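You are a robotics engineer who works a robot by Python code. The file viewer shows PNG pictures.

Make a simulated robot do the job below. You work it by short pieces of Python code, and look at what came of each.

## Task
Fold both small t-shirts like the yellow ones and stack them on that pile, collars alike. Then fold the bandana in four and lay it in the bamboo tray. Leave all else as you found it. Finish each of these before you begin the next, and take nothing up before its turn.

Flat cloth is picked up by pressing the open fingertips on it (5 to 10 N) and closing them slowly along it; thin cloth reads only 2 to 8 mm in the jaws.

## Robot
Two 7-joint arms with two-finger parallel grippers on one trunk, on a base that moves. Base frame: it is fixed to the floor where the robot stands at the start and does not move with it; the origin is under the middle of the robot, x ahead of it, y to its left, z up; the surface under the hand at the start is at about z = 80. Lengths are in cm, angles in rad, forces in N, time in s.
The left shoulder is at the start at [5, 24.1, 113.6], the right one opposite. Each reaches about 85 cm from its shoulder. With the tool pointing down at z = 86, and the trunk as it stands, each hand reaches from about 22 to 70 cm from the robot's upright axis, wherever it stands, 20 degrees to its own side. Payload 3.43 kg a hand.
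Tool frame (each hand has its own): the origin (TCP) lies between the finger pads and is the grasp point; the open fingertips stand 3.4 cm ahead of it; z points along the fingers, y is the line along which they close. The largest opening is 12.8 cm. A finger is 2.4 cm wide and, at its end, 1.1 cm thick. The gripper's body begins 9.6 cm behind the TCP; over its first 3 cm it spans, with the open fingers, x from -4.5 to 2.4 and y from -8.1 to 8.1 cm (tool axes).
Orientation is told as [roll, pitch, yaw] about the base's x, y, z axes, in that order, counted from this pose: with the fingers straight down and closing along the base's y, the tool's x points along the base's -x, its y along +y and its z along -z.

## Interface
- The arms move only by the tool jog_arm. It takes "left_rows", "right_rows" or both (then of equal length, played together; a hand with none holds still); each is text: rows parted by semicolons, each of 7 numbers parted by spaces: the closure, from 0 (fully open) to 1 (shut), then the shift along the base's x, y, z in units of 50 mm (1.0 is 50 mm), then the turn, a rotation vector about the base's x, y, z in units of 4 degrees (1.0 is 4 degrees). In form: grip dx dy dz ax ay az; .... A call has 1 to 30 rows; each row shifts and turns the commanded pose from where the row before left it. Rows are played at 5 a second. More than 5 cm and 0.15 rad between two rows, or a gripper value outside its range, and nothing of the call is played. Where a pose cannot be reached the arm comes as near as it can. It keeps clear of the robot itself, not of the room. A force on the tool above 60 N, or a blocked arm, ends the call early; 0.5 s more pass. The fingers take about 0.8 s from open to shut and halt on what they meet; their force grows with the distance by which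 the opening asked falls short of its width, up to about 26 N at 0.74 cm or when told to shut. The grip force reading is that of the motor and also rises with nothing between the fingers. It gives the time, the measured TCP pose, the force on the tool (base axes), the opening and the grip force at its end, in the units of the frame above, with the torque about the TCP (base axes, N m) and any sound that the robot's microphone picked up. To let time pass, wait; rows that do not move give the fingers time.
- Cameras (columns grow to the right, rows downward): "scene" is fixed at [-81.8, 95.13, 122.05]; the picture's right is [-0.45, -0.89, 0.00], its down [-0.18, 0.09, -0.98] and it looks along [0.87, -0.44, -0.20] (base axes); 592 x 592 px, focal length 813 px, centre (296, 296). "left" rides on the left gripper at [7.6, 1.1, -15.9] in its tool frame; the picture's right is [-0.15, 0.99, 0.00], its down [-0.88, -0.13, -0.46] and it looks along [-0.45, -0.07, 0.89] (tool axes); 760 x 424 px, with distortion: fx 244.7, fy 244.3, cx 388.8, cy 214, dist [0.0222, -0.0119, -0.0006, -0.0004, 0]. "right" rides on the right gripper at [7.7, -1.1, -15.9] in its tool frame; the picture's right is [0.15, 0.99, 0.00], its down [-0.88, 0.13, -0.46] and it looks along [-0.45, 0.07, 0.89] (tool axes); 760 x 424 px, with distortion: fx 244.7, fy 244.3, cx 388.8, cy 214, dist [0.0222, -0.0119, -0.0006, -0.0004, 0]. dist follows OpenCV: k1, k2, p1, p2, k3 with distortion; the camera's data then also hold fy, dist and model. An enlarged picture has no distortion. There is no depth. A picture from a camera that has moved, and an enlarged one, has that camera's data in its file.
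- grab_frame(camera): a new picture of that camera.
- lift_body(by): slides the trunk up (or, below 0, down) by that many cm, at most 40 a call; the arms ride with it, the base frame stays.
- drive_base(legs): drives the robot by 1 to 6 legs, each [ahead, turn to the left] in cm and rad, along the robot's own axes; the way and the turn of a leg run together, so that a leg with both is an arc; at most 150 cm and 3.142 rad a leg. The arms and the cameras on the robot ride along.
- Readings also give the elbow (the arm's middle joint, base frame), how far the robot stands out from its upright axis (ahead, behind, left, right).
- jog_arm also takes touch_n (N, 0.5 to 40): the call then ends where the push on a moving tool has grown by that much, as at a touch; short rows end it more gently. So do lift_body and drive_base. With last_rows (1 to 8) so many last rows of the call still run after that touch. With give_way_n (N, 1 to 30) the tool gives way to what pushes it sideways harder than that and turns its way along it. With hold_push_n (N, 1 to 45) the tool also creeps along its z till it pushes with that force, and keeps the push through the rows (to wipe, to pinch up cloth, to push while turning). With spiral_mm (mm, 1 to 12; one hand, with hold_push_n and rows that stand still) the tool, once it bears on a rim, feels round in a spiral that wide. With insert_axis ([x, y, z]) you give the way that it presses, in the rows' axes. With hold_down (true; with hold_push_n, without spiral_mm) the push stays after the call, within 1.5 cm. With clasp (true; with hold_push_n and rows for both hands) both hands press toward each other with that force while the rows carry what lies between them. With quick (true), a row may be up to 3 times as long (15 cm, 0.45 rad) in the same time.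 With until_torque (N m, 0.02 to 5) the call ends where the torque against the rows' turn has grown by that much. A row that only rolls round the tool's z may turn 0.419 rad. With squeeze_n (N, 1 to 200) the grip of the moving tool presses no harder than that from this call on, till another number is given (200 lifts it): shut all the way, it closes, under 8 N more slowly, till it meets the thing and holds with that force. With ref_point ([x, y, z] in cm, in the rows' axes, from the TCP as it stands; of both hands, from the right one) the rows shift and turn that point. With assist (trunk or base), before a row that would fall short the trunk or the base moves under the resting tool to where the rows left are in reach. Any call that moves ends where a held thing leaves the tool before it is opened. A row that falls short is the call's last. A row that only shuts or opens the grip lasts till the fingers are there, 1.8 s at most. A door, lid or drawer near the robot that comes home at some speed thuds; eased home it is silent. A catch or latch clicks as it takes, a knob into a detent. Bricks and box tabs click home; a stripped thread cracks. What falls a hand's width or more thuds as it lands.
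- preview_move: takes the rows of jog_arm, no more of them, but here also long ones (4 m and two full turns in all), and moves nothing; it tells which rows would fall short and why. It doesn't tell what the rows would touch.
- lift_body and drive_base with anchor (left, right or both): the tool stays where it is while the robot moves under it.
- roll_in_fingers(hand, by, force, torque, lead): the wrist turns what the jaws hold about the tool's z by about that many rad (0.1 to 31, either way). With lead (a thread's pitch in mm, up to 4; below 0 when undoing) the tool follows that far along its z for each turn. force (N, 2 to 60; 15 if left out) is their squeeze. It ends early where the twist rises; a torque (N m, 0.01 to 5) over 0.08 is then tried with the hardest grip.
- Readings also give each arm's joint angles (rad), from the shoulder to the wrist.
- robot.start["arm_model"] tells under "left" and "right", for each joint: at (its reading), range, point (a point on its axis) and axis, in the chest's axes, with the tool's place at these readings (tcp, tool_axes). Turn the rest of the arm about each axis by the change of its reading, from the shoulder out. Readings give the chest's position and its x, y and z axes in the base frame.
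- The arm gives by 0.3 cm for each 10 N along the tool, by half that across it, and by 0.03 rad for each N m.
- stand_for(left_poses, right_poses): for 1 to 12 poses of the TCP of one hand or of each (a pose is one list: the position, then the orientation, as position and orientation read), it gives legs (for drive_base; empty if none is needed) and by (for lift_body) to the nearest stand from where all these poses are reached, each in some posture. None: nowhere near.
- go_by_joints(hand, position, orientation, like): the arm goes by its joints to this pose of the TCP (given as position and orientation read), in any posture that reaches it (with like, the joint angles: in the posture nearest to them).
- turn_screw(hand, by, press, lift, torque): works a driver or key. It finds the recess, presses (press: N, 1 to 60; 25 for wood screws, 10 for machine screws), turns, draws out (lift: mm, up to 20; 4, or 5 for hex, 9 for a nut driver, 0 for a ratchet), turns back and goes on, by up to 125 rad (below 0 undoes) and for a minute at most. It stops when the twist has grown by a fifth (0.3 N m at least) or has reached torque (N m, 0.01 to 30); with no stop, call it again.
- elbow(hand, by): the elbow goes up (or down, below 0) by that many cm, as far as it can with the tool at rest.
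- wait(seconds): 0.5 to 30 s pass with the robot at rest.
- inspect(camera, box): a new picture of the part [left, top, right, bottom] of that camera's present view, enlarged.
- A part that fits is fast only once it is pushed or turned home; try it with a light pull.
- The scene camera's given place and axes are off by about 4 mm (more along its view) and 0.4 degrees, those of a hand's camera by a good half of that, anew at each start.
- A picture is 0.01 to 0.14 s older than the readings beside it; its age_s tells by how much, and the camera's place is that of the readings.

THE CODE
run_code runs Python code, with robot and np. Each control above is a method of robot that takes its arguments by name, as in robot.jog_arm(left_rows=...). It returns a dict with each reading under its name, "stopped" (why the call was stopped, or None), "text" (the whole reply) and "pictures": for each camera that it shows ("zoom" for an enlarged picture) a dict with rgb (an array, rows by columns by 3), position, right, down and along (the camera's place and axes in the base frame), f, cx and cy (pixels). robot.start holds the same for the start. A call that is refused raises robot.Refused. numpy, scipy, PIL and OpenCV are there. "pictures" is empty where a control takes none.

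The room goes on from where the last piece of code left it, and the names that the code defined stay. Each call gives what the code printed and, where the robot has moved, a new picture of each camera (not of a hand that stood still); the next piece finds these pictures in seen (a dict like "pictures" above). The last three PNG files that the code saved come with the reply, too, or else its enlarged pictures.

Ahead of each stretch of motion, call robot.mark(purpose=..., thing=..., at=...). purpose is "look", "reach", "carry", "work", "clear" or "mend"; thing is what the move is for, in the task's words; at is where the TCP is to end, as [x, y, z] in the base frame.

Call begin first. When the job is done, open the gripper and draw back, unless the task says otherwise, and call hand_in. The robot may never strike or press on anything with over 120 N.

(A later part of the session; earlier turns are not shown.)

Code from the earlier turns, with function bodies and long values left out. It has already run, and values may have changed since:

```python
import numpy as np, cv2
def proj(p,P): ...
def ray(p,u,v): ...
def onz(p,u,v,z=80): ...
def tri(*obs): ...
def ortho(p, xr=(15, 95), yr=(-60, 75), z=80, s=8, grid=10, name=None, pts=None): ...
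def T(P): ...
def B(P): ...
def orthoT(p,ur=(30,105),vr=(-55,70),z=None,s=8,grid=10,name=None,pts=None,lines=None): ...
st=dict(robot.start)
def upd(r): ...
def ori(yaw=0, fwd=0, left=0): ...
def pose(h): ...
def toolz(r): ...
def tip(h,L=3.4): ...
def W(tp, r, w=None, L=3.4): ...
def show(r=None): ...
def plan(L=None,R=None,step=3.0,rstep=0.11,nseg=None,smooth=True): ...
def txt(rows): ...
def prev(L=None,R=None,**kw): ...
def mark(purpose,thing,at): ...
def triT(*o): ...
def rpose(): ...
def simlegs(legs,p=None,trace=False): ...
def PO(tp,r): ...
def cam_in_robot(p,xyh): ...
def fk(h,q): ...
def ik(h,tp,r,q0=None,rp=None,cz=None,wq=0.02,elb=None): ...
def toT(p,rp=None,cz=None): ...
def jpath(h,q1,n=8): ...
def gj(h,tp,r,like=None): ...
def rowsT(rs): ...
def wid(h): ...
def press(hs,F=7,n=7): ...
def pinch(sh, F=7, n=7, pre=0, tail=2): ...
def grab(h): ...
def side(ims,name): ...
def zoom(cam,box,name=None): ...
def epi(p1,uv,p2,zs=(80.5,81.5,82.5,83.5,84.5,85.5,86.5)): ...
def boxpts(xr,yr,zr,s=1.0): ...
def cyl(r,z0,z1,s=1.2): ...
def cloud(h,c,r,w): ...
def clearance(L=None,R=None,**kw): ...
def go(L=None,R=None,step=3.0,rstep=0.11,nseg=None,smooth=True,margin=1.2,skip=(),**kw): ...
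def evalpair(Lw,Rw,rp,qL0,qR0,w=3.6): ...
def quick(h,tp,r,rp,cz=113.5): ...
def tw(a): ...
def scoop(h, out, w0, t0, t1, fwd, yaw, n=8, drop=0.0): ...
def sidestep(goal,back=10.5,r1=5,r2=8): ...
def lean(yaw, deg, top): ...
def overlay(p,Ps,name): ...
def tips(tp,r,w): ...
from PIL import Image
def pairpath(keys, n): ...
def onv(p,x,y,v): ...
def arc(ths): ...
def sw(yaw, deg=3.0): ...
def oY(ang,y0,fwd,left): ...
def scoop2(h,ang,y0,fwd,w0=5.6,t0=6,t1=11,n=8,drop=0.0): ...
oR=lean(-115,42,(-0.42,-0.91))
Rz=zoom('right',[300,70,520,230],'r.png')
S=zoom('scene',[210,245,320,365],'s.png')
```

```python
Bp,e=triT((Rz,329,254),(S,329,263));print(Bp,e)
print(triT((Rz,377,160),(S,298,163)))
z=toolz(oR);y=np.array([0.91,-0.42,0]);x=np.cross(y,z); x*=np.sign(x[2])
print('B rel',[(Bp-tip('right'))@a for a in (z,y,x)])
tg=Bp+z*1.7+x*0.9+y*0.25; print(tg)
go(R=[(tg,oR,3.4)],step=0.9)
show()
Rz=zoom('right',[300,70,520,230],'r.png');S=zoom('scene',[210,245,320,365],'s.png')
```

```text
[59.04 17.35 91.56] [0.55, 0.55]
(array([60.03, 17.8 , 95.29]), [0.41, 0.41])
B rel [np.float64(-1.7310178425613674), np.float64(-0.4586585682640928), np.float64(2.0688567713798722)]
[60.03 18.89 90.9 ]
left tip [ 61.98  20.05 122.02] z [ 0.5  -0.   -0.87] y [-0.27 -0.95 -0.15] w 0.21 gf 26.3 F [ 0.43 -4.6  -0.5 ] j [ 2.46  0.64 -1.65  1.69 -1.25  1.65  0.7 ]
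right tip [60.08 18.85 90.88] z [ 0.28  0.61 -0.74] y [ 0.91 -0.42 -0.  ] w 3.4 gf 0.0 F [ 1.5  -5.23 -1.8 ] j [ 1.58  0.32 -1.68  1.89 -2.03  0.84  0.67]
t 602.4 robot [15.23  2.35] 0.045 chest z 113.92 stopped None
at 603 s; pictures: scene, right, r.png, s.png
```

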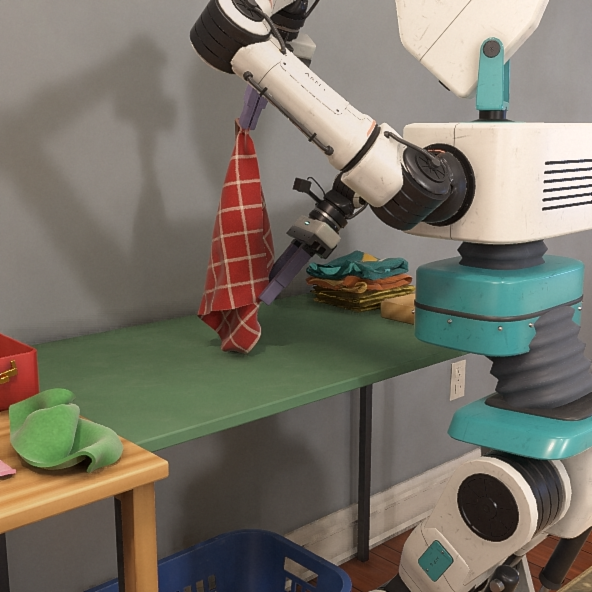

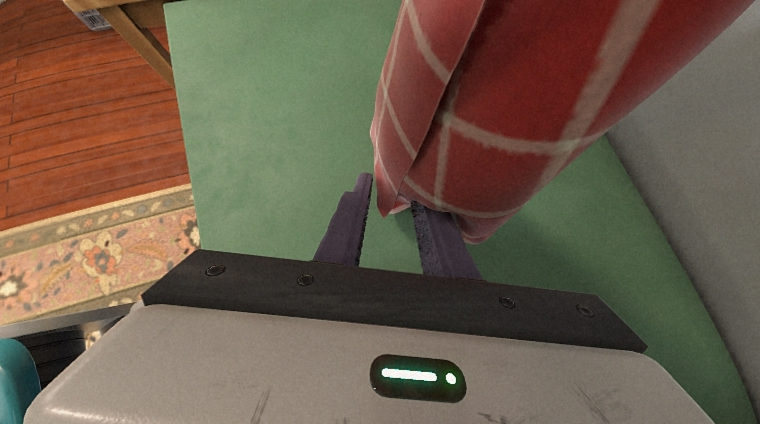

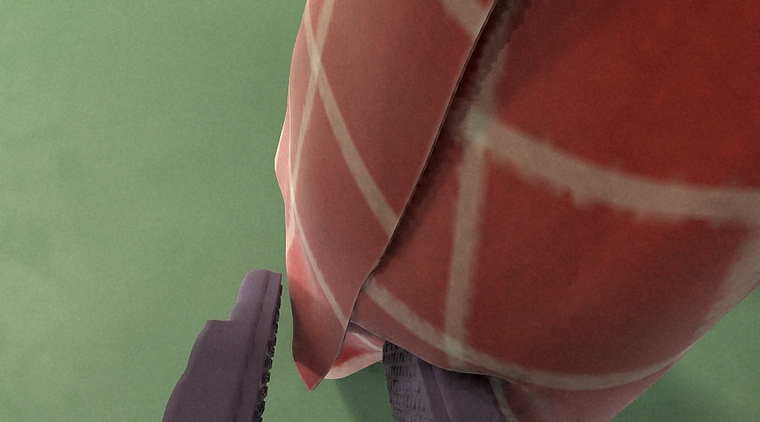

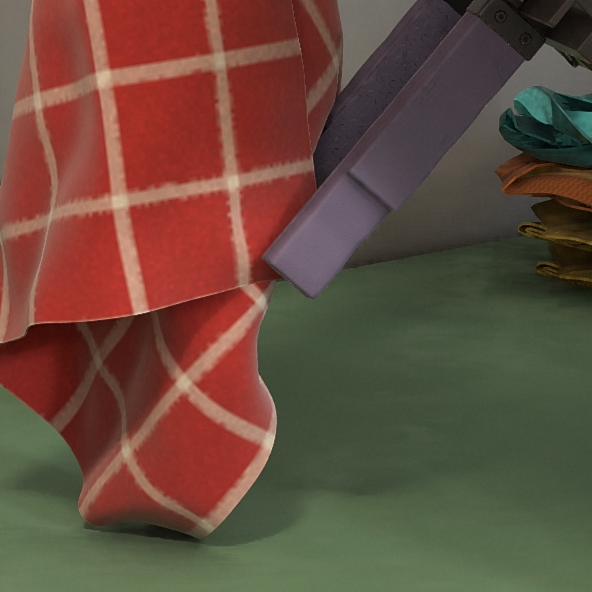

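```python
t0=tip('right')
go(R=[(t0-y*0.2,oR,2.2),(t0-y*0.4,oR,1.0),(t0-y*0.5,oR,0),(None,None,0),(None,None,0)],smooth=False)
show()
assert st['right']['opening']>0.05 if isinstance(st,dict) and 'right' in st and 'opening' in st['right'] else True
```

```text
left tip [ 61.96  20.05 122.05] z [ 0.5  -0.   -0.87] y [-0.27 -0.95 -0.15] w 0.21 gf 26.0 F [ 0.21 -4.64 -1.  ] j [ 2.46  0.64 -1.65  1.69 -1.25  1.65  0.7 ]
right tip [59.6  19.03 90.89] z [ 0.28  0.6  -0.75] y [ 0.91 -0.42  0.  ] w 0.23 gf 26.1 F [ 3.71 -3.37 -0.2 ] j [ 1.58  0.3  -1.68  1.9  -2.03  0.85  0.69]
t 604.3 robot [15.23  2.35] 0.045 chest z 113.92 stopped None
at 605 s; pictures: scene, right
```

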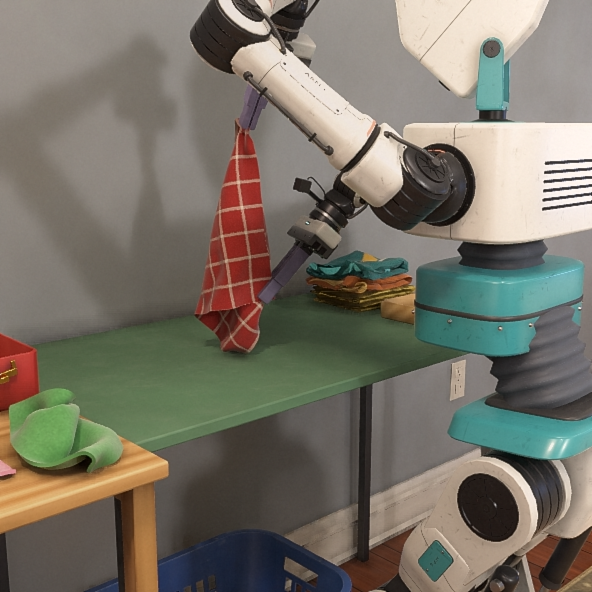

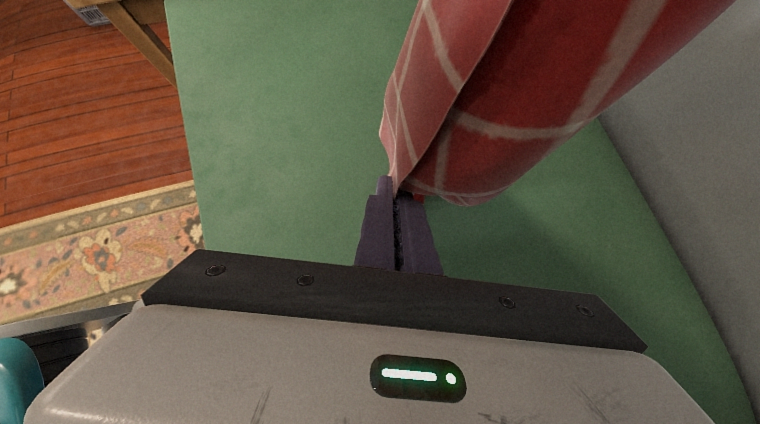

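```python
mark('work','bandana',(58,2,103))
go(R=[((57.5,13,93.5),lean(-108,40,(-0.4,-0.92))),((57,4,100),lean(-100,34,(-0.45,-0.89)))],L=[((62,20.5,121.5),ori(155,30,0)),((62,21.5,120.5),ori(140,28,0))],step=2.0)
show()
S=zoom('scene',[180,100,400,370],'s.png')
```

```text
left tip [ 62.02  21.5  120.52] z [ 0.47 -0.   -0.88] y [-0.57 -0.76 -0.3 ] w 0.21 gf 26.2 F [ 1.34 -5.07  0.  ] j [ 2.41  0.68 -1.62  1.71 -1.27  1.68  0.3 ]
right tip [ 56.98   4.01 100.05] z [ 0.25  0.5  -0.83] y [ 0.96 -0.22  0.16] w 0.23 gf 26.3 F [ 2.1 -2.8 -2.1] j [ 1.85  0.73 -1.57  2.17 -1.54  1.06  0.17]
t 607.4 robot [15.22  2.35] 0.045 chest z 113.92 stopped None
at 608 s; pictures: scene, right, left, s.png
```

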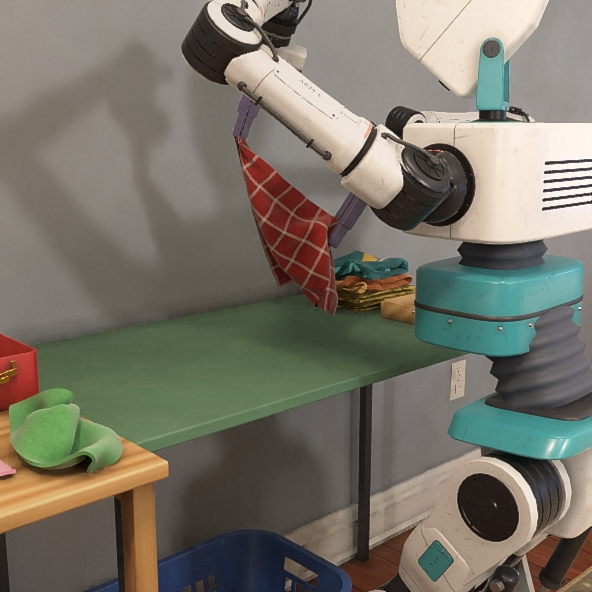

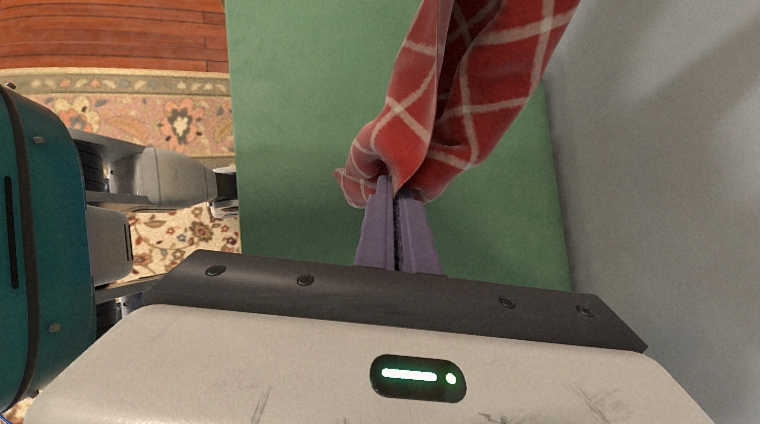

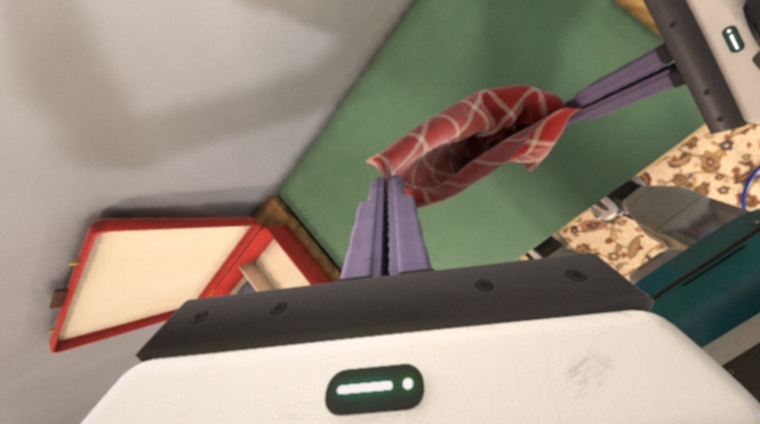

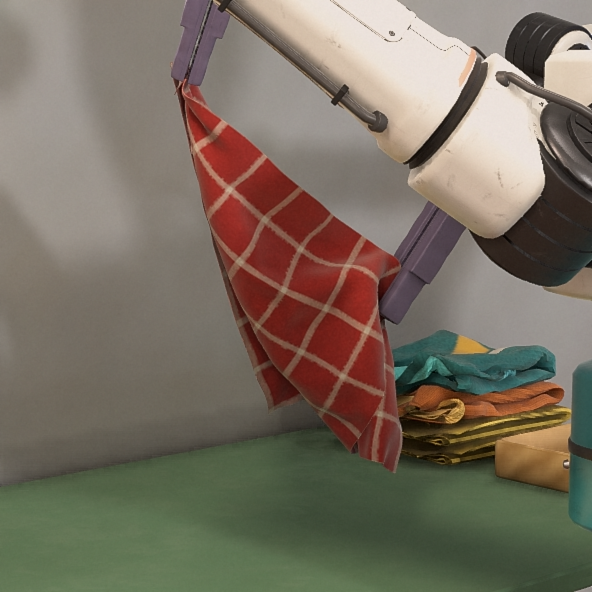

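```python
Rz=zoom('right',[335,120,475,230],'r.png');Lz=zoom('left',[490,60,630,170],'l.png');S=zoom('scene',[295,200,365,280],'s.png')
```

```text
at 609 s; pictures: r.png, l.png, s.png
```

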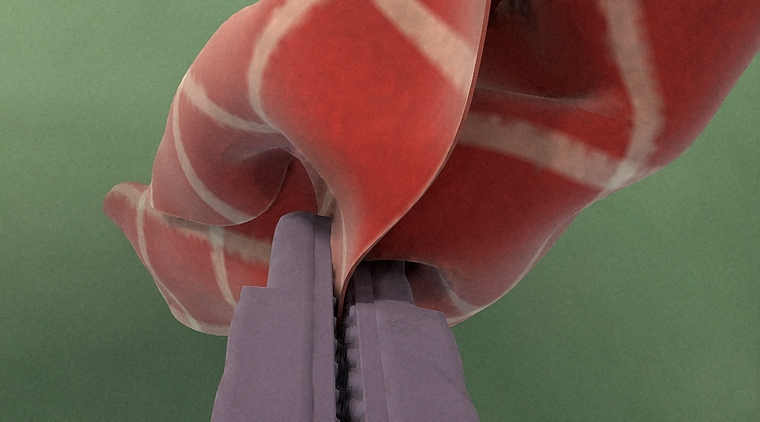

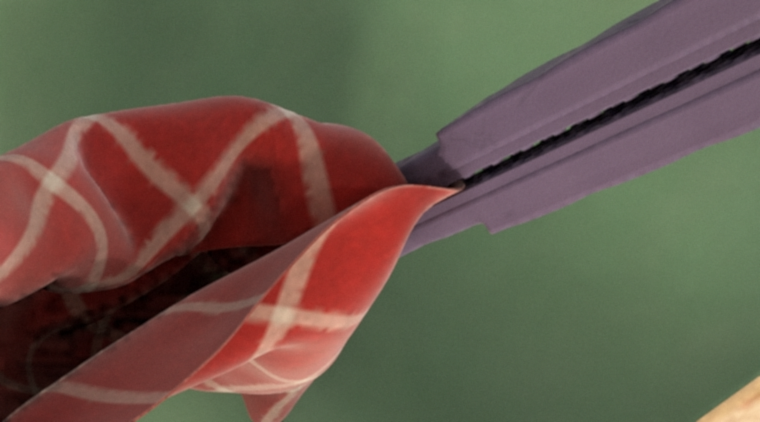

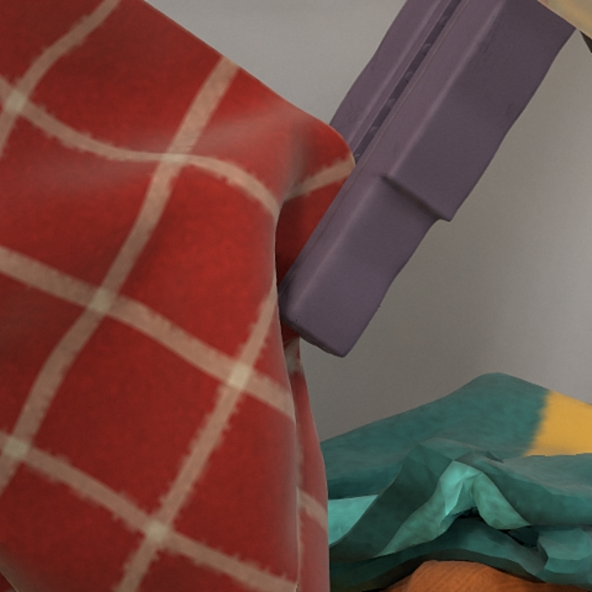

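```python
mark('mend','bandana',(65,-1.5,81.8))
go(L=[((57,22,109),ori(122,18,0)),((58,22.5,99),ori(108,12,0)),((62,22.5,91),ori(98,8,0)),((66,22.5,85),ori(92,8,0))],
   R=[((55,1.5,96),ori(-97,10,28)),((57,0,90),ori(-94,6,26)),((61,-1,85),ori(-92,3,25)),((65,-1.5,81.7),ori(-90,0,25))],step=2.2)
show()
Rz=zoom('right',[290,60,520,240],'r.png');S=zoom('scene',[210,260,390,380],'s.png')
```

```text
left tip [66.02 22.5  84.91] z [ 0.14  0.   -0.99] y [-0.99 -0.03 -0.14] w 0.21 gf 26.1 F [-1.14 -2.48  0.  ] j [ 1.75  0.65 -1.89  1.7  -1.57  1.27 -0.54]
right tip [64.97 -1.48 81.61] z [-0.    0.42 -0.91] y [ 1.  0. -0.] w 0.23 gf 25.5 F [ 2.48 -2.59  0.4 ] j [ 1.49  0.64 -1.72  1.62 -1.38  1.02 -0.64]
t 613.0 robot [15.23  2.35] 0.045 chest z 114.17 stopped None
at 613 s; pictures: scene, right, left, r.png, s.png
```

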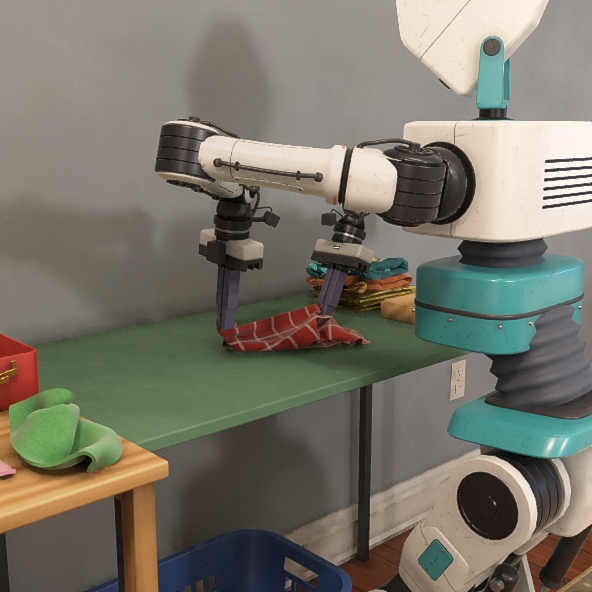

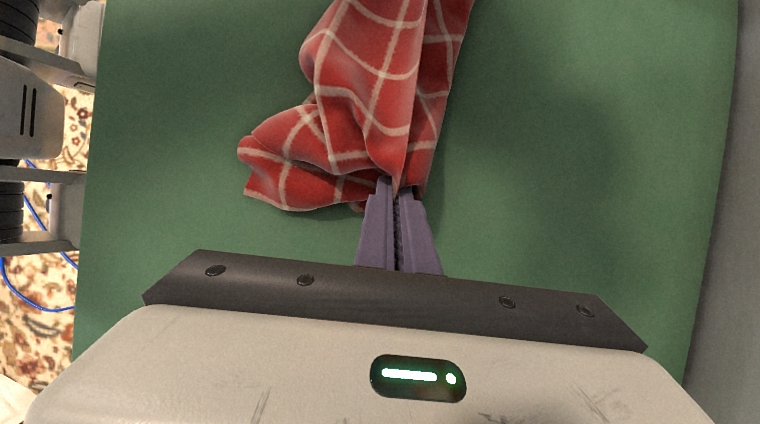

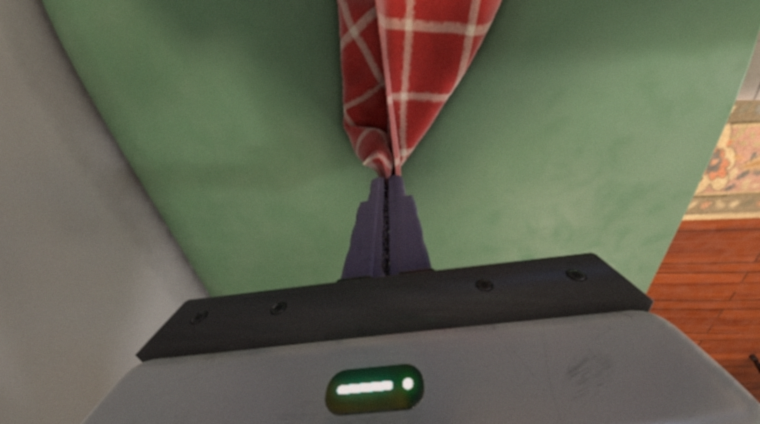

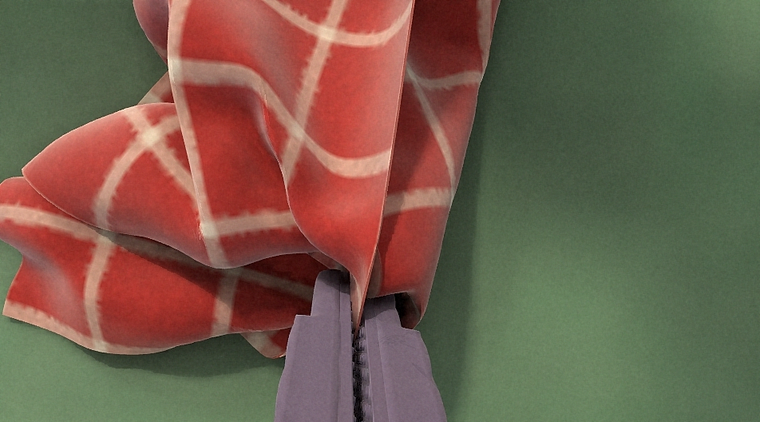

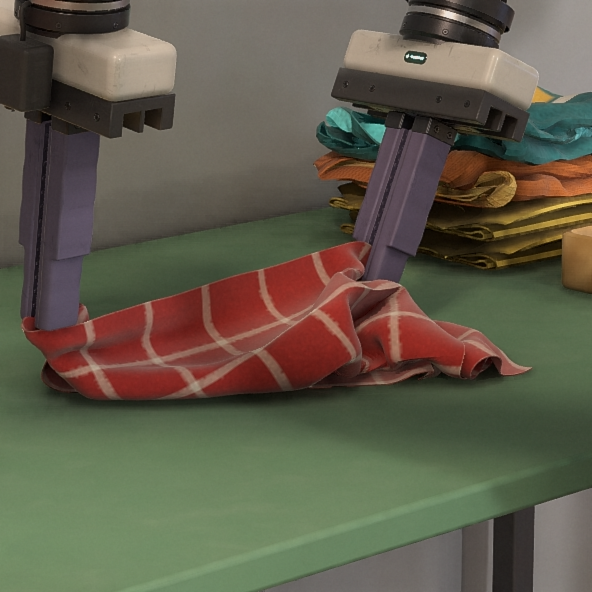

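```python
oR=ori(-90,0,25)
go(L=[((66,21,84.5),ori(92,8,0)),((66,20.5,84.3),ori(92,8,0)),((66,20.5,84.3),ori(92,8,0)),((66,20.5,84.3),ori(92,8,0))],
   R=[((65,-1.5,81.3),oR),((65.4,-1.5,81.3),oR,1.3),((65.4,-1.6,81.8),oR,1.3),((65.4,-1.7,82.4),oR,1.3)],step=0.8,smooth=False)
show()
Rz=zoom('right',[335,120,475,240],'r.png');S=zoom('scene',[285,285,365,355],'s.png')
```

```text
left tip [65.99 20.44 84.33] z [ 0.14  0.   -0.99] y [-0.99 -0.03 -0.14] w 0.21 gf 26.2 F [-0.86 -0.79 -0.5 ] j [ 1.74  0.6  -1.89  1.69 -1.59  1.26 -0.49]
right tip [65.47 -1.7  82.48] z [ 0.    0.42 -0.91] y [1. 0. 0.] w 1.32 gf 0.0 F [ 3.58 -3.44 -1.6 ] j [ 1.5   0.65 -1.71  1.61 -1.37  1.03 -0.65]
t 614.4 robot [15.23  2.35] 0.045 chest z 114.17 stopped None
at 615 s; pictures: scene, right, left, r.png, s.png
```

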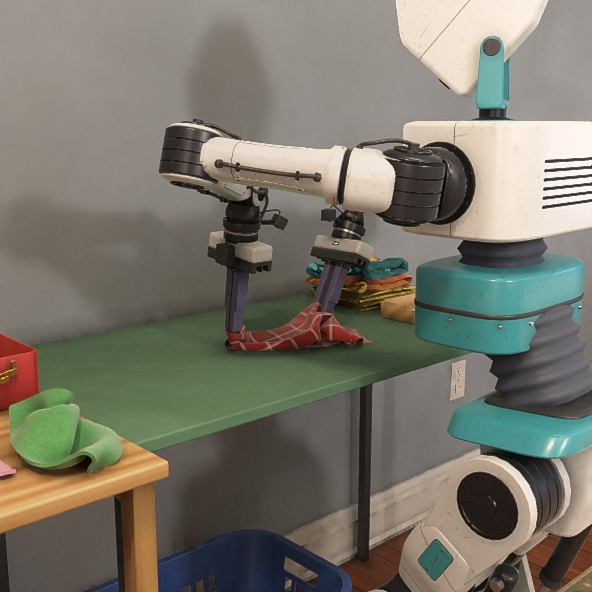

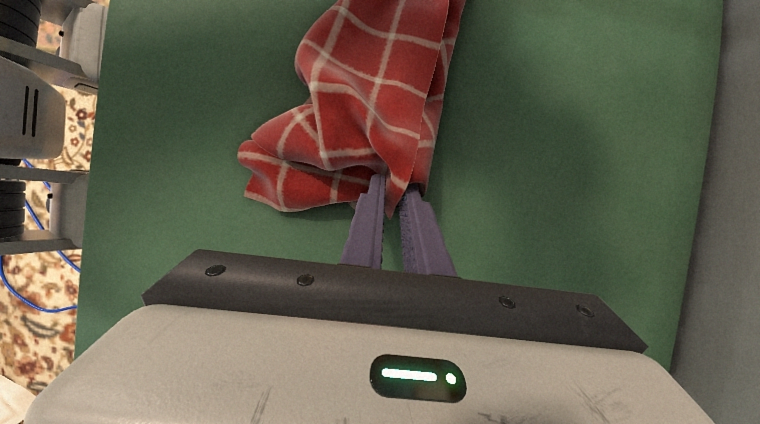

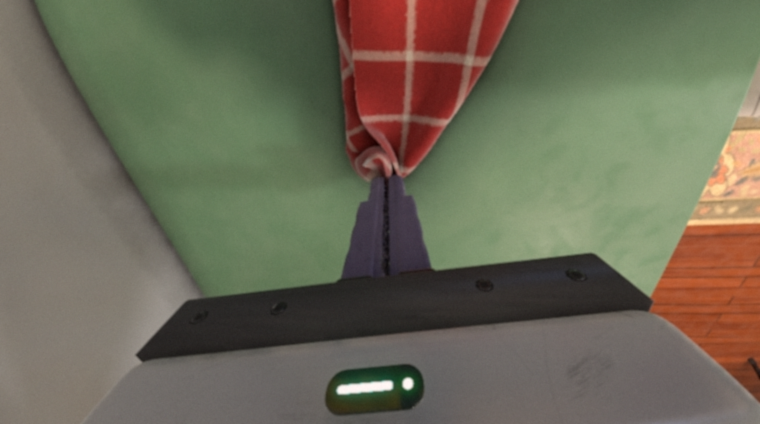

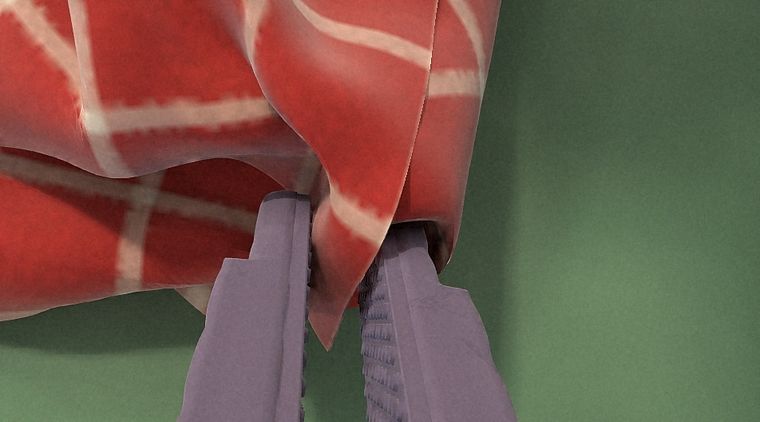

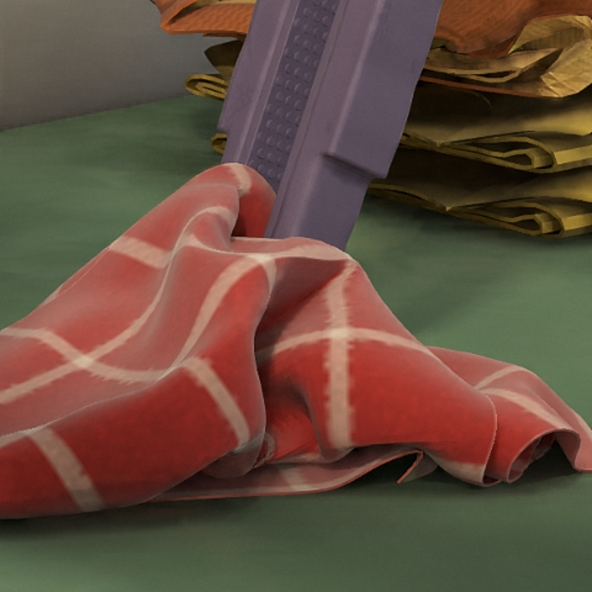

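```python
Rz0=Rz
go(R=[((65.3,-2.2,83.5),oR,1.3)],step=0.6)
show()
Rz=zoom('right',[335,120,475,240],'r.png');S=zoom('scene',[285,285,365,355],'s.png')
```

```text
left tip [65.99 20.46 84.33] z [ 0.14  0.   -0.99] y [-0.99 -0.03 -0.14] w 0.21 gf 25.7 F [-0.8  -1.33 -0.5 ] j [ 1.74  0.6  -1.89  1.69 -1.58  1.26 -0.49]
right tip [65.23 -2.15 83.51] z [ 0.    0.42 -0.91] y [1. 0. 0.] w 1.32 gf 0.0 F [ 2.14 -3.02 -2.1 ] j [ 1.52  0.67 -1.7   1.63 -1.36  1.05 -0.64]
t 615.4 robot [15.23  2.35] 0.045 chest z 114.17 stopped None
at 616 s; pictures: scene, right, r.png, s.png
```

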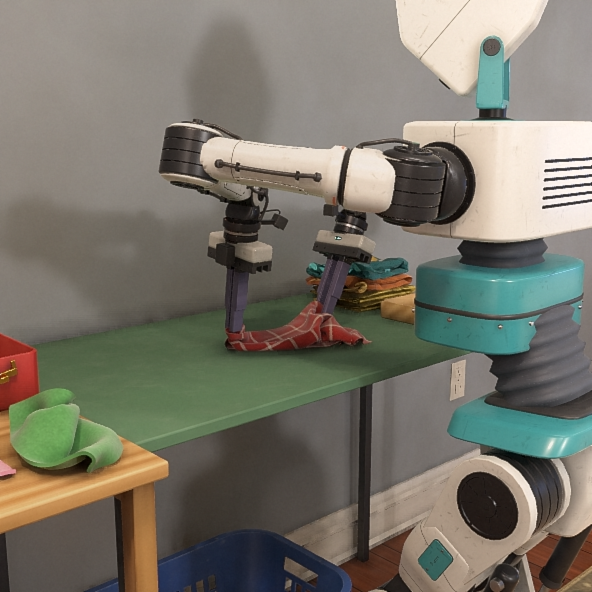

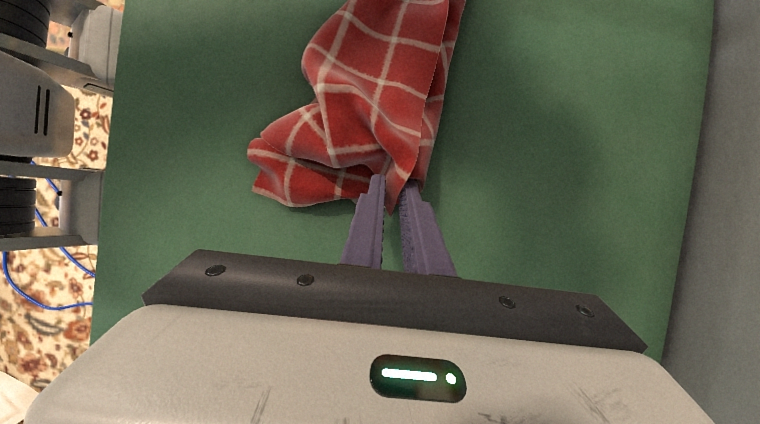

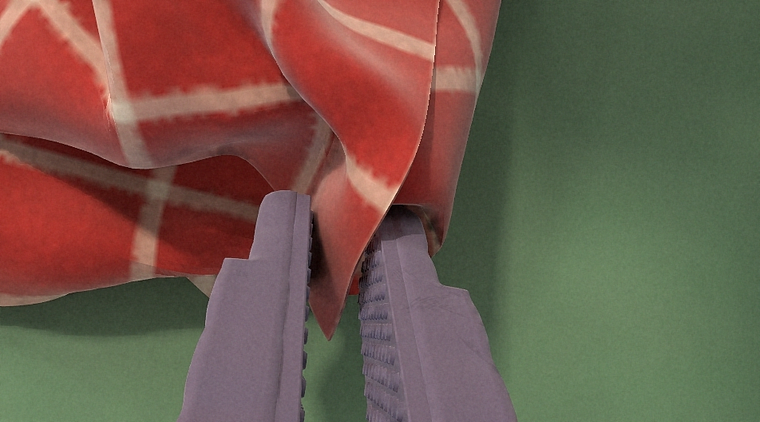

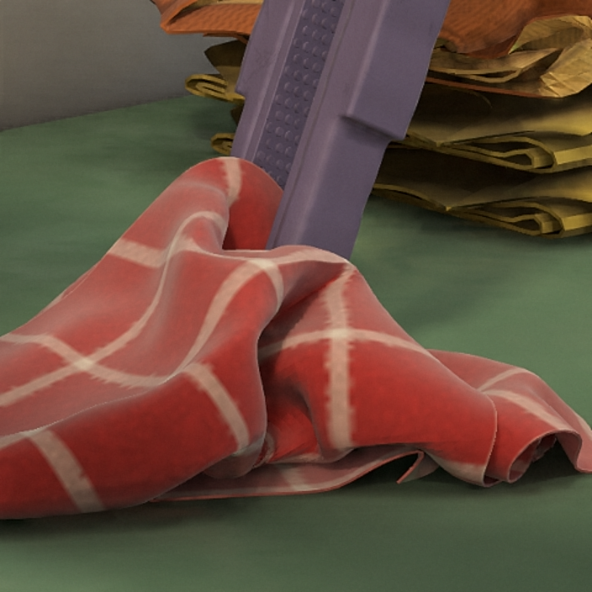

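```python
go(R=[((65.1,-2.5,84.1),oR,1.3),((65.0,-2.5,84.1),oR,0.6),((64.9,-2.5,84.1),oR,0),(None,None,0),(None,None,0)],smooth=False)
show()
mark('work','bandana',(64,-4,93))
go(R=[((64.5,-3.5,88),ori(-90,2,22)),((64,-4.5,94),ori(-90,5,18))],L=[((65.5,20.5,88),ori(92,8,0)),((64.5,21,94),ori(92,8,0))],step=2)
show()
S=zoom('scene',[210,240,390,380],'s.png');Rz=zoom('right',[290,60,520,240],'r.png')
```

```text
left tip [66.   20.46 84.33] z [ 0.14  0.   -0.99] y [-0.99 -0.03 -0.14] w 0.21 gf 25.9 F [-1.17 -1.53 -0.1 ] j [ 1.74  0.6  -1.89  1.69 -1.59  1.26 -0.49]
right tip [64.94 -2.61 84.05] z [-0.01  0.42 -0.91] y [ 1.   -0.   -0.01] w 0.19 gf 26.1 F [ 2.76 -3.4  -0.3 ] j [ 1.53  0.68 -1.69  1.64 -1.35  1.07 -0.64]
t 616.8 robot [15.23  2.35] 0.045 chest z 114.17 stopped None
left tip [64.44 21.03 94.  ] z [ 0.14  0.   -0.99] y [-0.99 -0.03 -0.14] w 0.21 gf 25.8 F [ 0.81 -2.94 -1.1 ] j [ 1.92  0.65 -1.81  1.75 -1.43  1.43 -0.52]
right tip [63.95 -4.49 93.96] z [ 0.08  0.31 -0.95] y [ 1.   -0.01  0.08] w 0.19 gf 25.9 F [ 2.37 -4.02 -1.  ] j [ 1.77  0.72 -1.65  1.79 -1.35  1.26 -0.47]
t 618.7 robot [15.22  2.35] 0.045 chest z 114.02 stopped None
at 619 s; pictures: scene, right, left, s.png, r.png
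```

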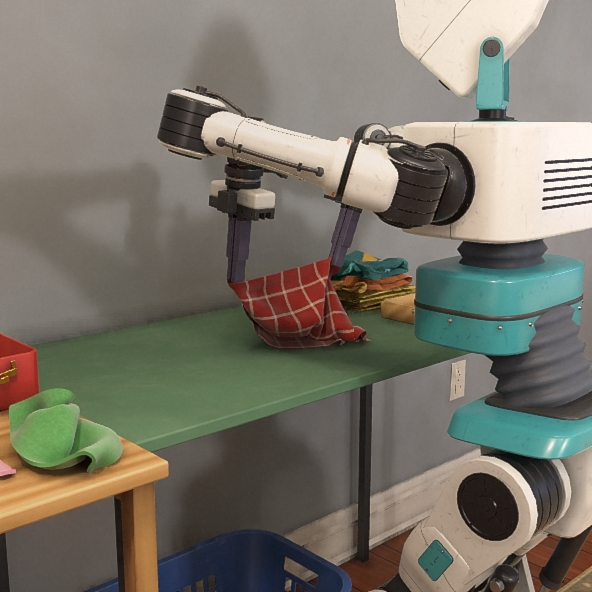

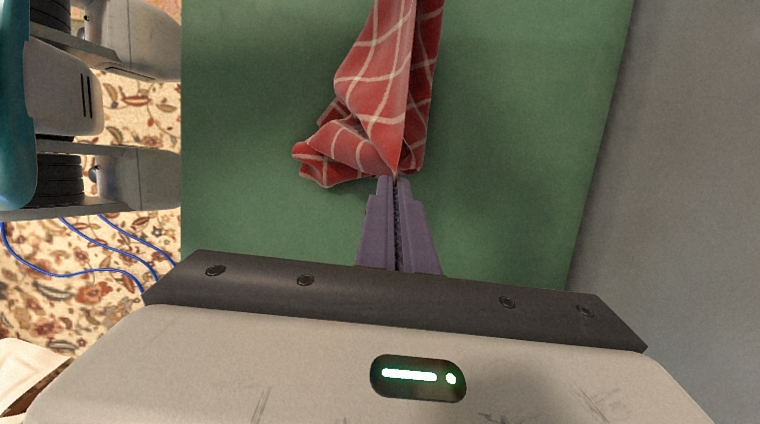

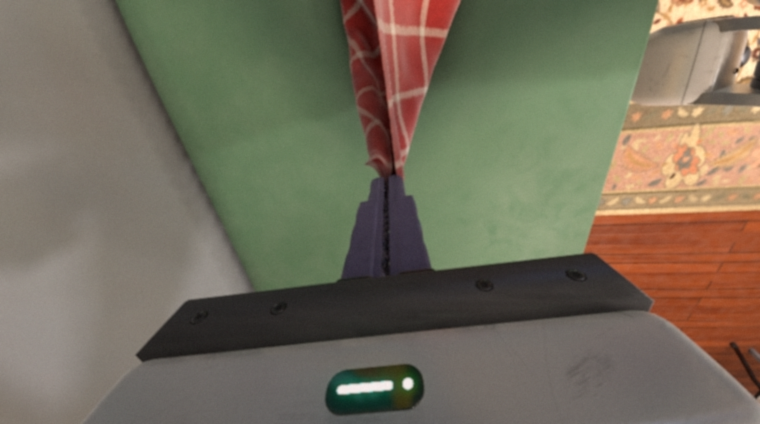

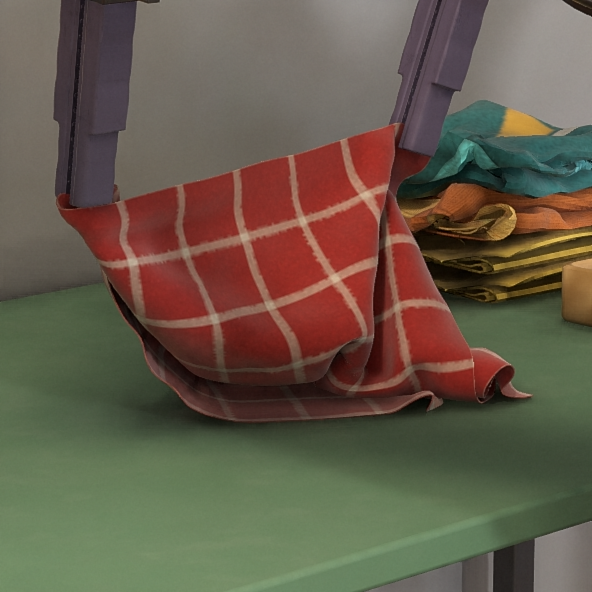

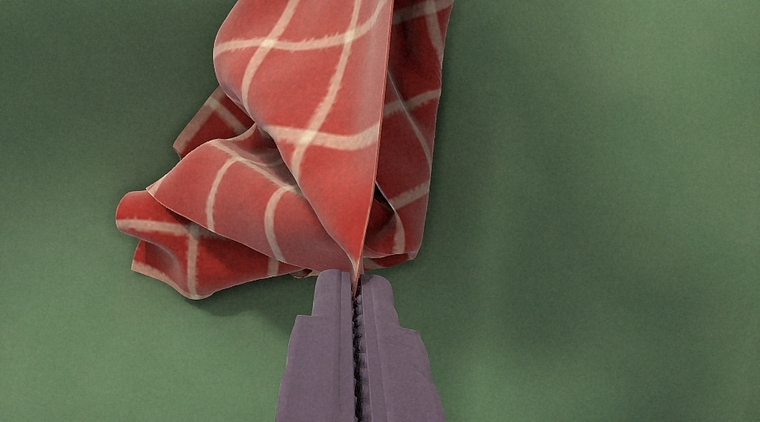

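```python
show()
for c in ['scene','left','right']:
    p=grab(c)
```

```text
left tip [64.44 21.03 94.  ] z [ 0.14  0.   -0.99] y [-0.99 -0.03 -0.14] w 0.21 gf 25.8 F [ 0.81 -2.94 -1.1 ] j [ 1.92  0.65 -1.81  1.75 -1.43  1.43 -0.52]
right tip [63.95 -4.49 93.96] z [ 0.08  0.31 -0.95] y [ 1.   -0.01  0.08] w 0.19 gf 25.9 F [ 2.37 -4.02 -1.  ] j [ 1.77  0.72 -1.65  1.79 -1.35  1.26 -0.47]
t 618.7 robot [15.22  2.35] 0.045 chest z 114.02 stopped None
at 619 s; pictures: none, as the robot has not moved
```

```python
for c in ['scene','left','right']:
    p=grab(c); Image.fromarray(p['rgb']).save(c+'_now.png')
```

```text
at 619 s; pictures: scene_now.png, left_now.png, right_now.png
```

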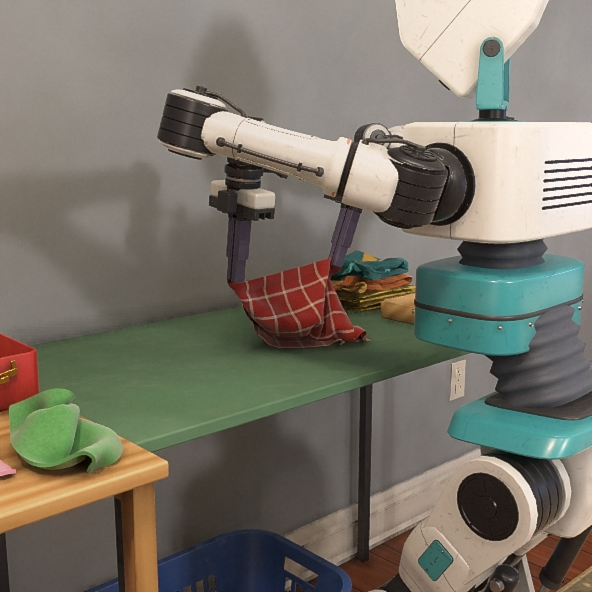

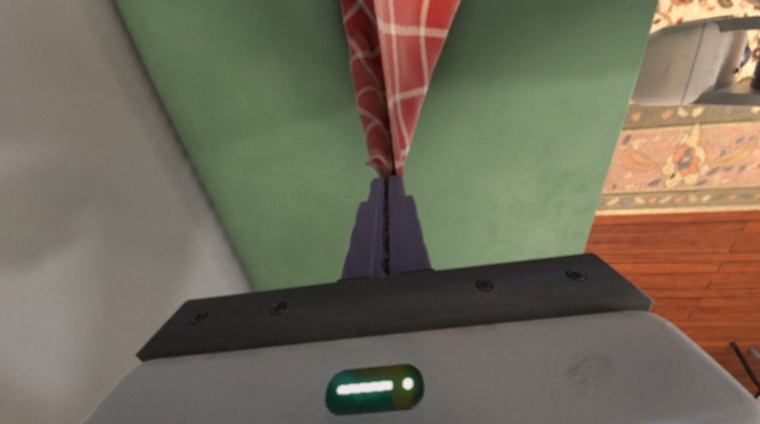

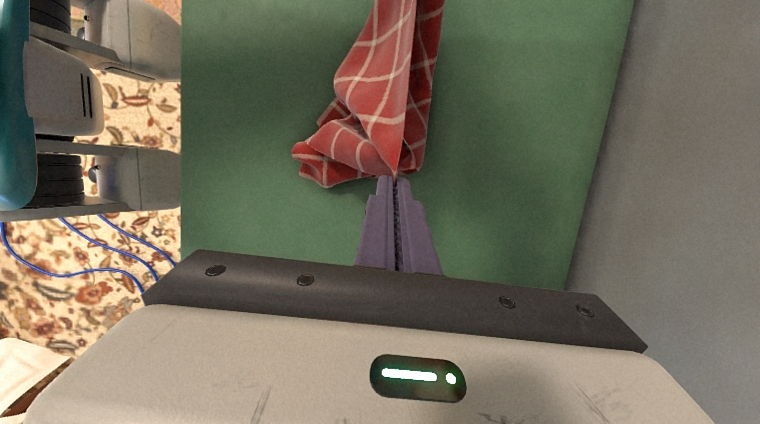

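```python
mark('work','bandana',(68,21,118))
r=go(L=[((65.5,21.1,106),ori(91,18,-2)),((68,21.2,118),ori(90,28,-3))],
     R=[((65.2,-4.6,106),ori(-90,17,11)),((68,-4.7,118),ori(-90,28,5))],step=2.5)
show()
zoom('scene',[170,60,400,380],'z1.png')
```

```text
left tip [ 68.02  21.16 118.04] z [ 0.46 -0.05 -0.88] y [-0.89 -0.01 -0.46] w 0.21 gf 26.2 F [-0.29 -2.42 -2.4 ] j [ 2.27  0.64 -1.62  1.57 -1.35  1.59 -0.66]
right tip [ 68.04  -4.66 117.98] z [ 0.48  0.08 -0.88] y [ 0.88 -0.02  0.48] w 0.17 gf 26.0 F [ 3.33 -4.3  -1.8 ] j [ 2.25  0.48 -1.56  1.57 -1.39  1.61 -0.41]
t 621.3 robot [15.22  2.35] 0.045 chest z 113.84 stopped None
at 622 s; pictures: scene, right, left, z1.png
```

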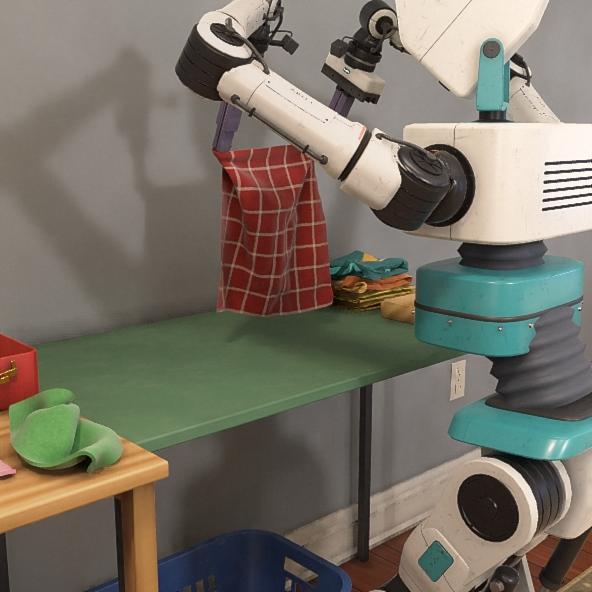

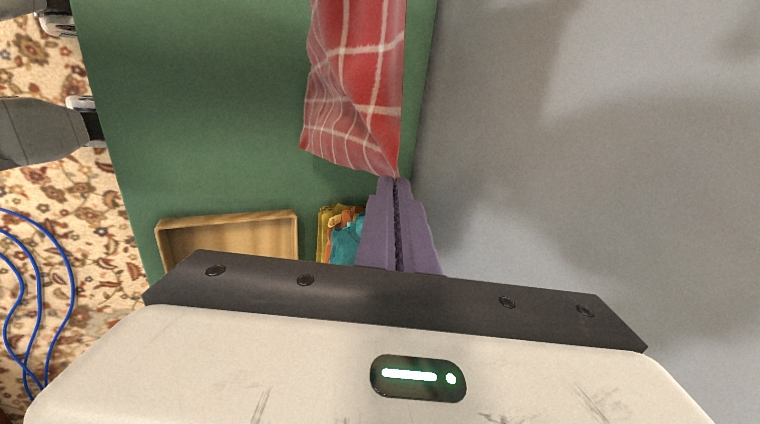

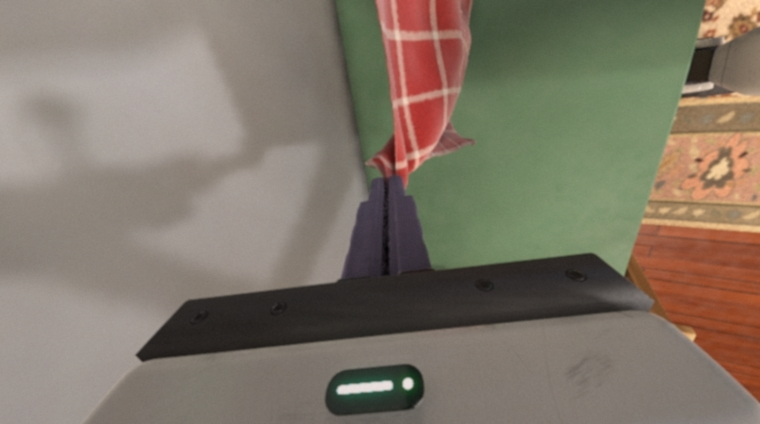

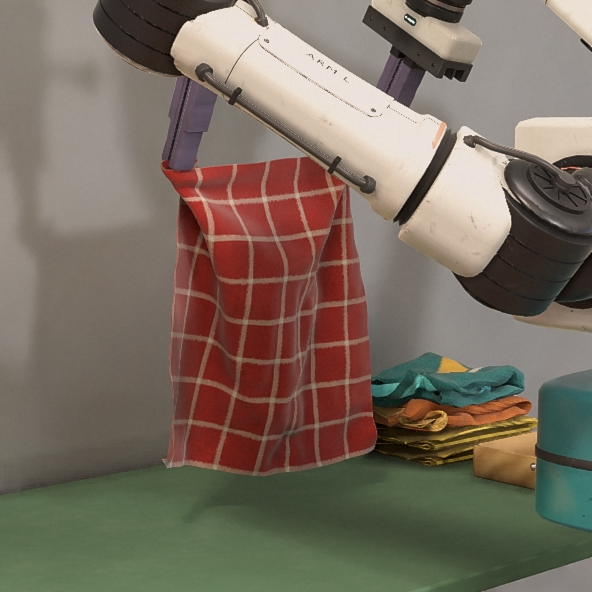

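```python
ps=zoom('scene',[195,130,345,330],'z1.png')
pl=zoom('left',[300,0,520,220],'z2.png')
pr=zoom('right',[260,0,480,220],'z3.png')
print(ps['rgb'].shape,pl['rgb'].shape,pr['rgb'].shape)
sc=grab('scene')
def onu(p,x,y,u):
    o,d=ray(p,x,y); o=T(o); d=T(d); return o+d*(u-o[0])/d[0]
for q in [(217,310),(262,316),(332,303),(213,150),(222,165)]:
    print(q,onu(sc,*q,68).round(1),onu(sc,*q,64).round(1))
```

```text
(592, 592, 3) (422, 760, 3) (422, 760, 3)
(217, 310) [68.  22.6 88.4] [64.  25.7 89.6]
(262, 316) [68.  11.4 85.5] [64.  14.9 86.7]
(332, 303) [68.  -8.4 85.2] [64.  -4.3 86.5]
(213, 150) [ 68.   22.8 118.3] [ 64.   25.8 118.4]
(222, 165) [ 68.   20.8 115.5] [ 64.   23.9 115.7]
at 625 s; pictures: z1.png, z2.png, z3.png
```

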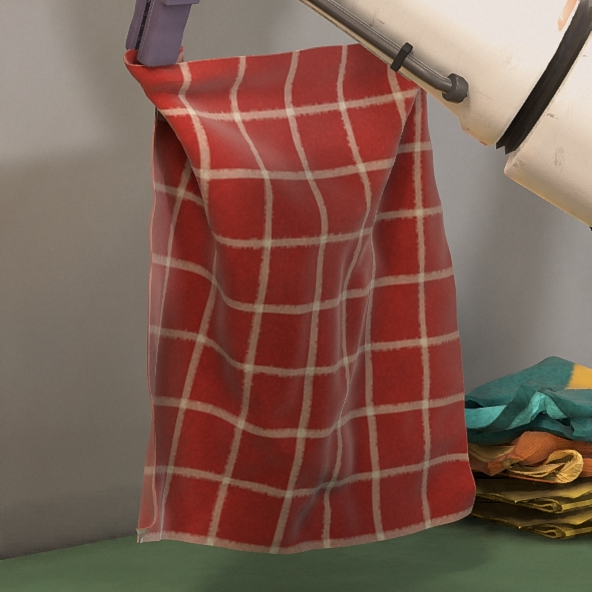

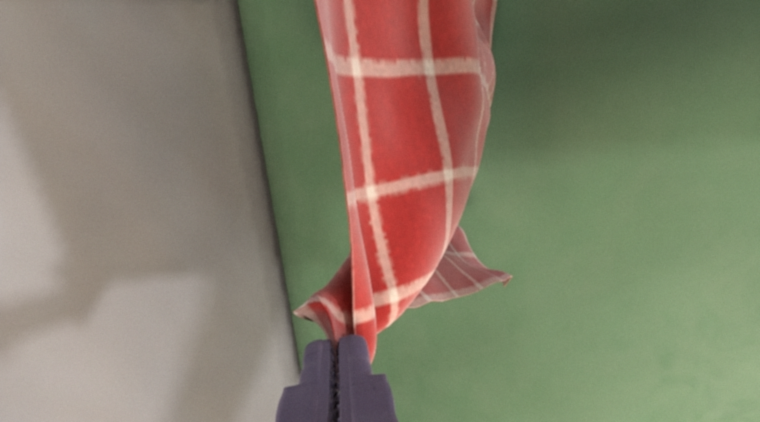

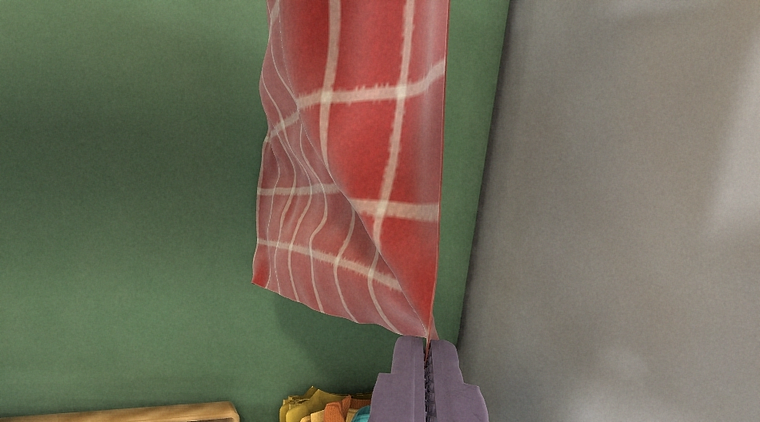

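```python
print('D',triT((ps,139,536),(pl,510,277)))
print('C',triT((ps,472,508),(pr,254,284)))
print('A',triT((ps,127,55),(pl,295,313)))
for uc in (48,51,54):
  for vc in (5,8):
    for hd in (0.045,0.25,0.4,0.55):
        rp=(15.2,2.35,hd)
        a=quick('right',(uc+14.5,vc+15,80.3),ori(-180,3,-11),rp); b=quick('left',(uc+2,vc+15,80.3),ori(0,15,-11),rp)
        c=quick('right',(uc+14.5,vc-15,81),ori(-180,3,5),rp); d=quick('left',(uc+2,vc-15,81),ori(0,15,5),rp)
        print(uc,vc,hd,'pick R',np.round(a),'L',np.round(b),' end R',np.round(c),'L',np.round(d))
```

```text
D (array([66.26, 23.5 , 88.57]), [0.39, 0.39])
C (array([67.62, -6.98, 85.83]), [0.19, 0.19])
A (array([ 70.79,  19.64, 117.89]), [0.99, 0.99])
48 5 0.045 pick R [ 62. -47.] L [25. 59.]  end R [41. 37.] L [ 46. -20.]
48 5 0.25 pick R [ 57. -17.] L [30. 43.]  end R [36. 56.] L [ 49. -31.]
48 5 0.4 pick R [54. -2.] L [34. 31.]  end R [33. 71.] L [ 51. -40.]
48 5 0.55 pick R [50. 11.] L [37. 21.]  end R [30. 86.] L [ 53. -47.]
48 8 0.045 pick R [ 64. -49.] L [25. 67.]  end R [42. 32.] L [ 44. -15.]
48 8 0.25 pick R [ 60. -27.] L [30. 49.]  end R [37. 51.] L [ 47. -26.]
48 8 0.4 pick R [ 56. -10.] L [34. 37.]  end R [34. 65.] L [ 49. -34.]
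48 8 0.55 pick R [53.  5.] L [37. 25.]  end R [30. 80.] L [ 51. -41.]
51 5 0.045 pick R [ 64. -45.] L [28. 57.]  end R [44. 34.] L [ 48. -19.]
51 5 0.25 pick R [ 59. -21.] L [33. 40.]  end R [39. 53.] L [ 51. -32.]
51 5 0.4 pick R [56. -4.] L [36. 28.]  end R [36. 68.] L [ 53. -41.]
51 5 0.55 pick R [52. 11.] L [40. 17.]  end R [33. 83.] L [ 55. -49.]
51 8 0.045 pick R [ 66. -47.] L [28. 63.]  end R [45. 30.] L [ 45. -14.]
51 8 0.25 pick R [ 62. -37.] L [33. 45.]  end R [40. 48.] L [ 49. -26.]
51 8 0.4 pick R [ 58. -12.] L [36. 33.]  end R [36. 63.] L [ 51. -34.]
51 8 0.55 pick R [55.  5.] L [40. 21.]  end R [33. 78.] L [ 53. -43.]
54 5 0.045 pick R [ 66. -43.] L [31. 54.]  end R [47. 31.] L [ 50. -19.]
54 5 0.25 pick R [ 61. -33.] L [36. 37.]  end R [42. 51.] L [ 53. -33.]
54 5 0.4 pick R [58. -6.] L [39. 25.]  end R [39. 65.] L [ 55. -42.]
54 5 0.55 pick R [54. 10.] L [43. 13.]  end R [36. 81.] L [ 57. -52.]
54 8 0.045 pick R [ 68. -45.] L [31. 60.]  end R [48. 26.] L [ 47. -13.]
54 8 0.25 pick R [ 63. -35.] L [36. 42.]  end R [43. 46.] L [ 51. -26.]
54 8 0.4 pick R [ 60. -16.] L [39. 29.]  end R [39. 60.] L [ 53. -36.]
54 8 0.55 pick R [56.  3.] L [43. 17.]  end R [36. 75.] L [ 55. -45.]
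at 625 s; pictures: none, as the robot has not moved
```

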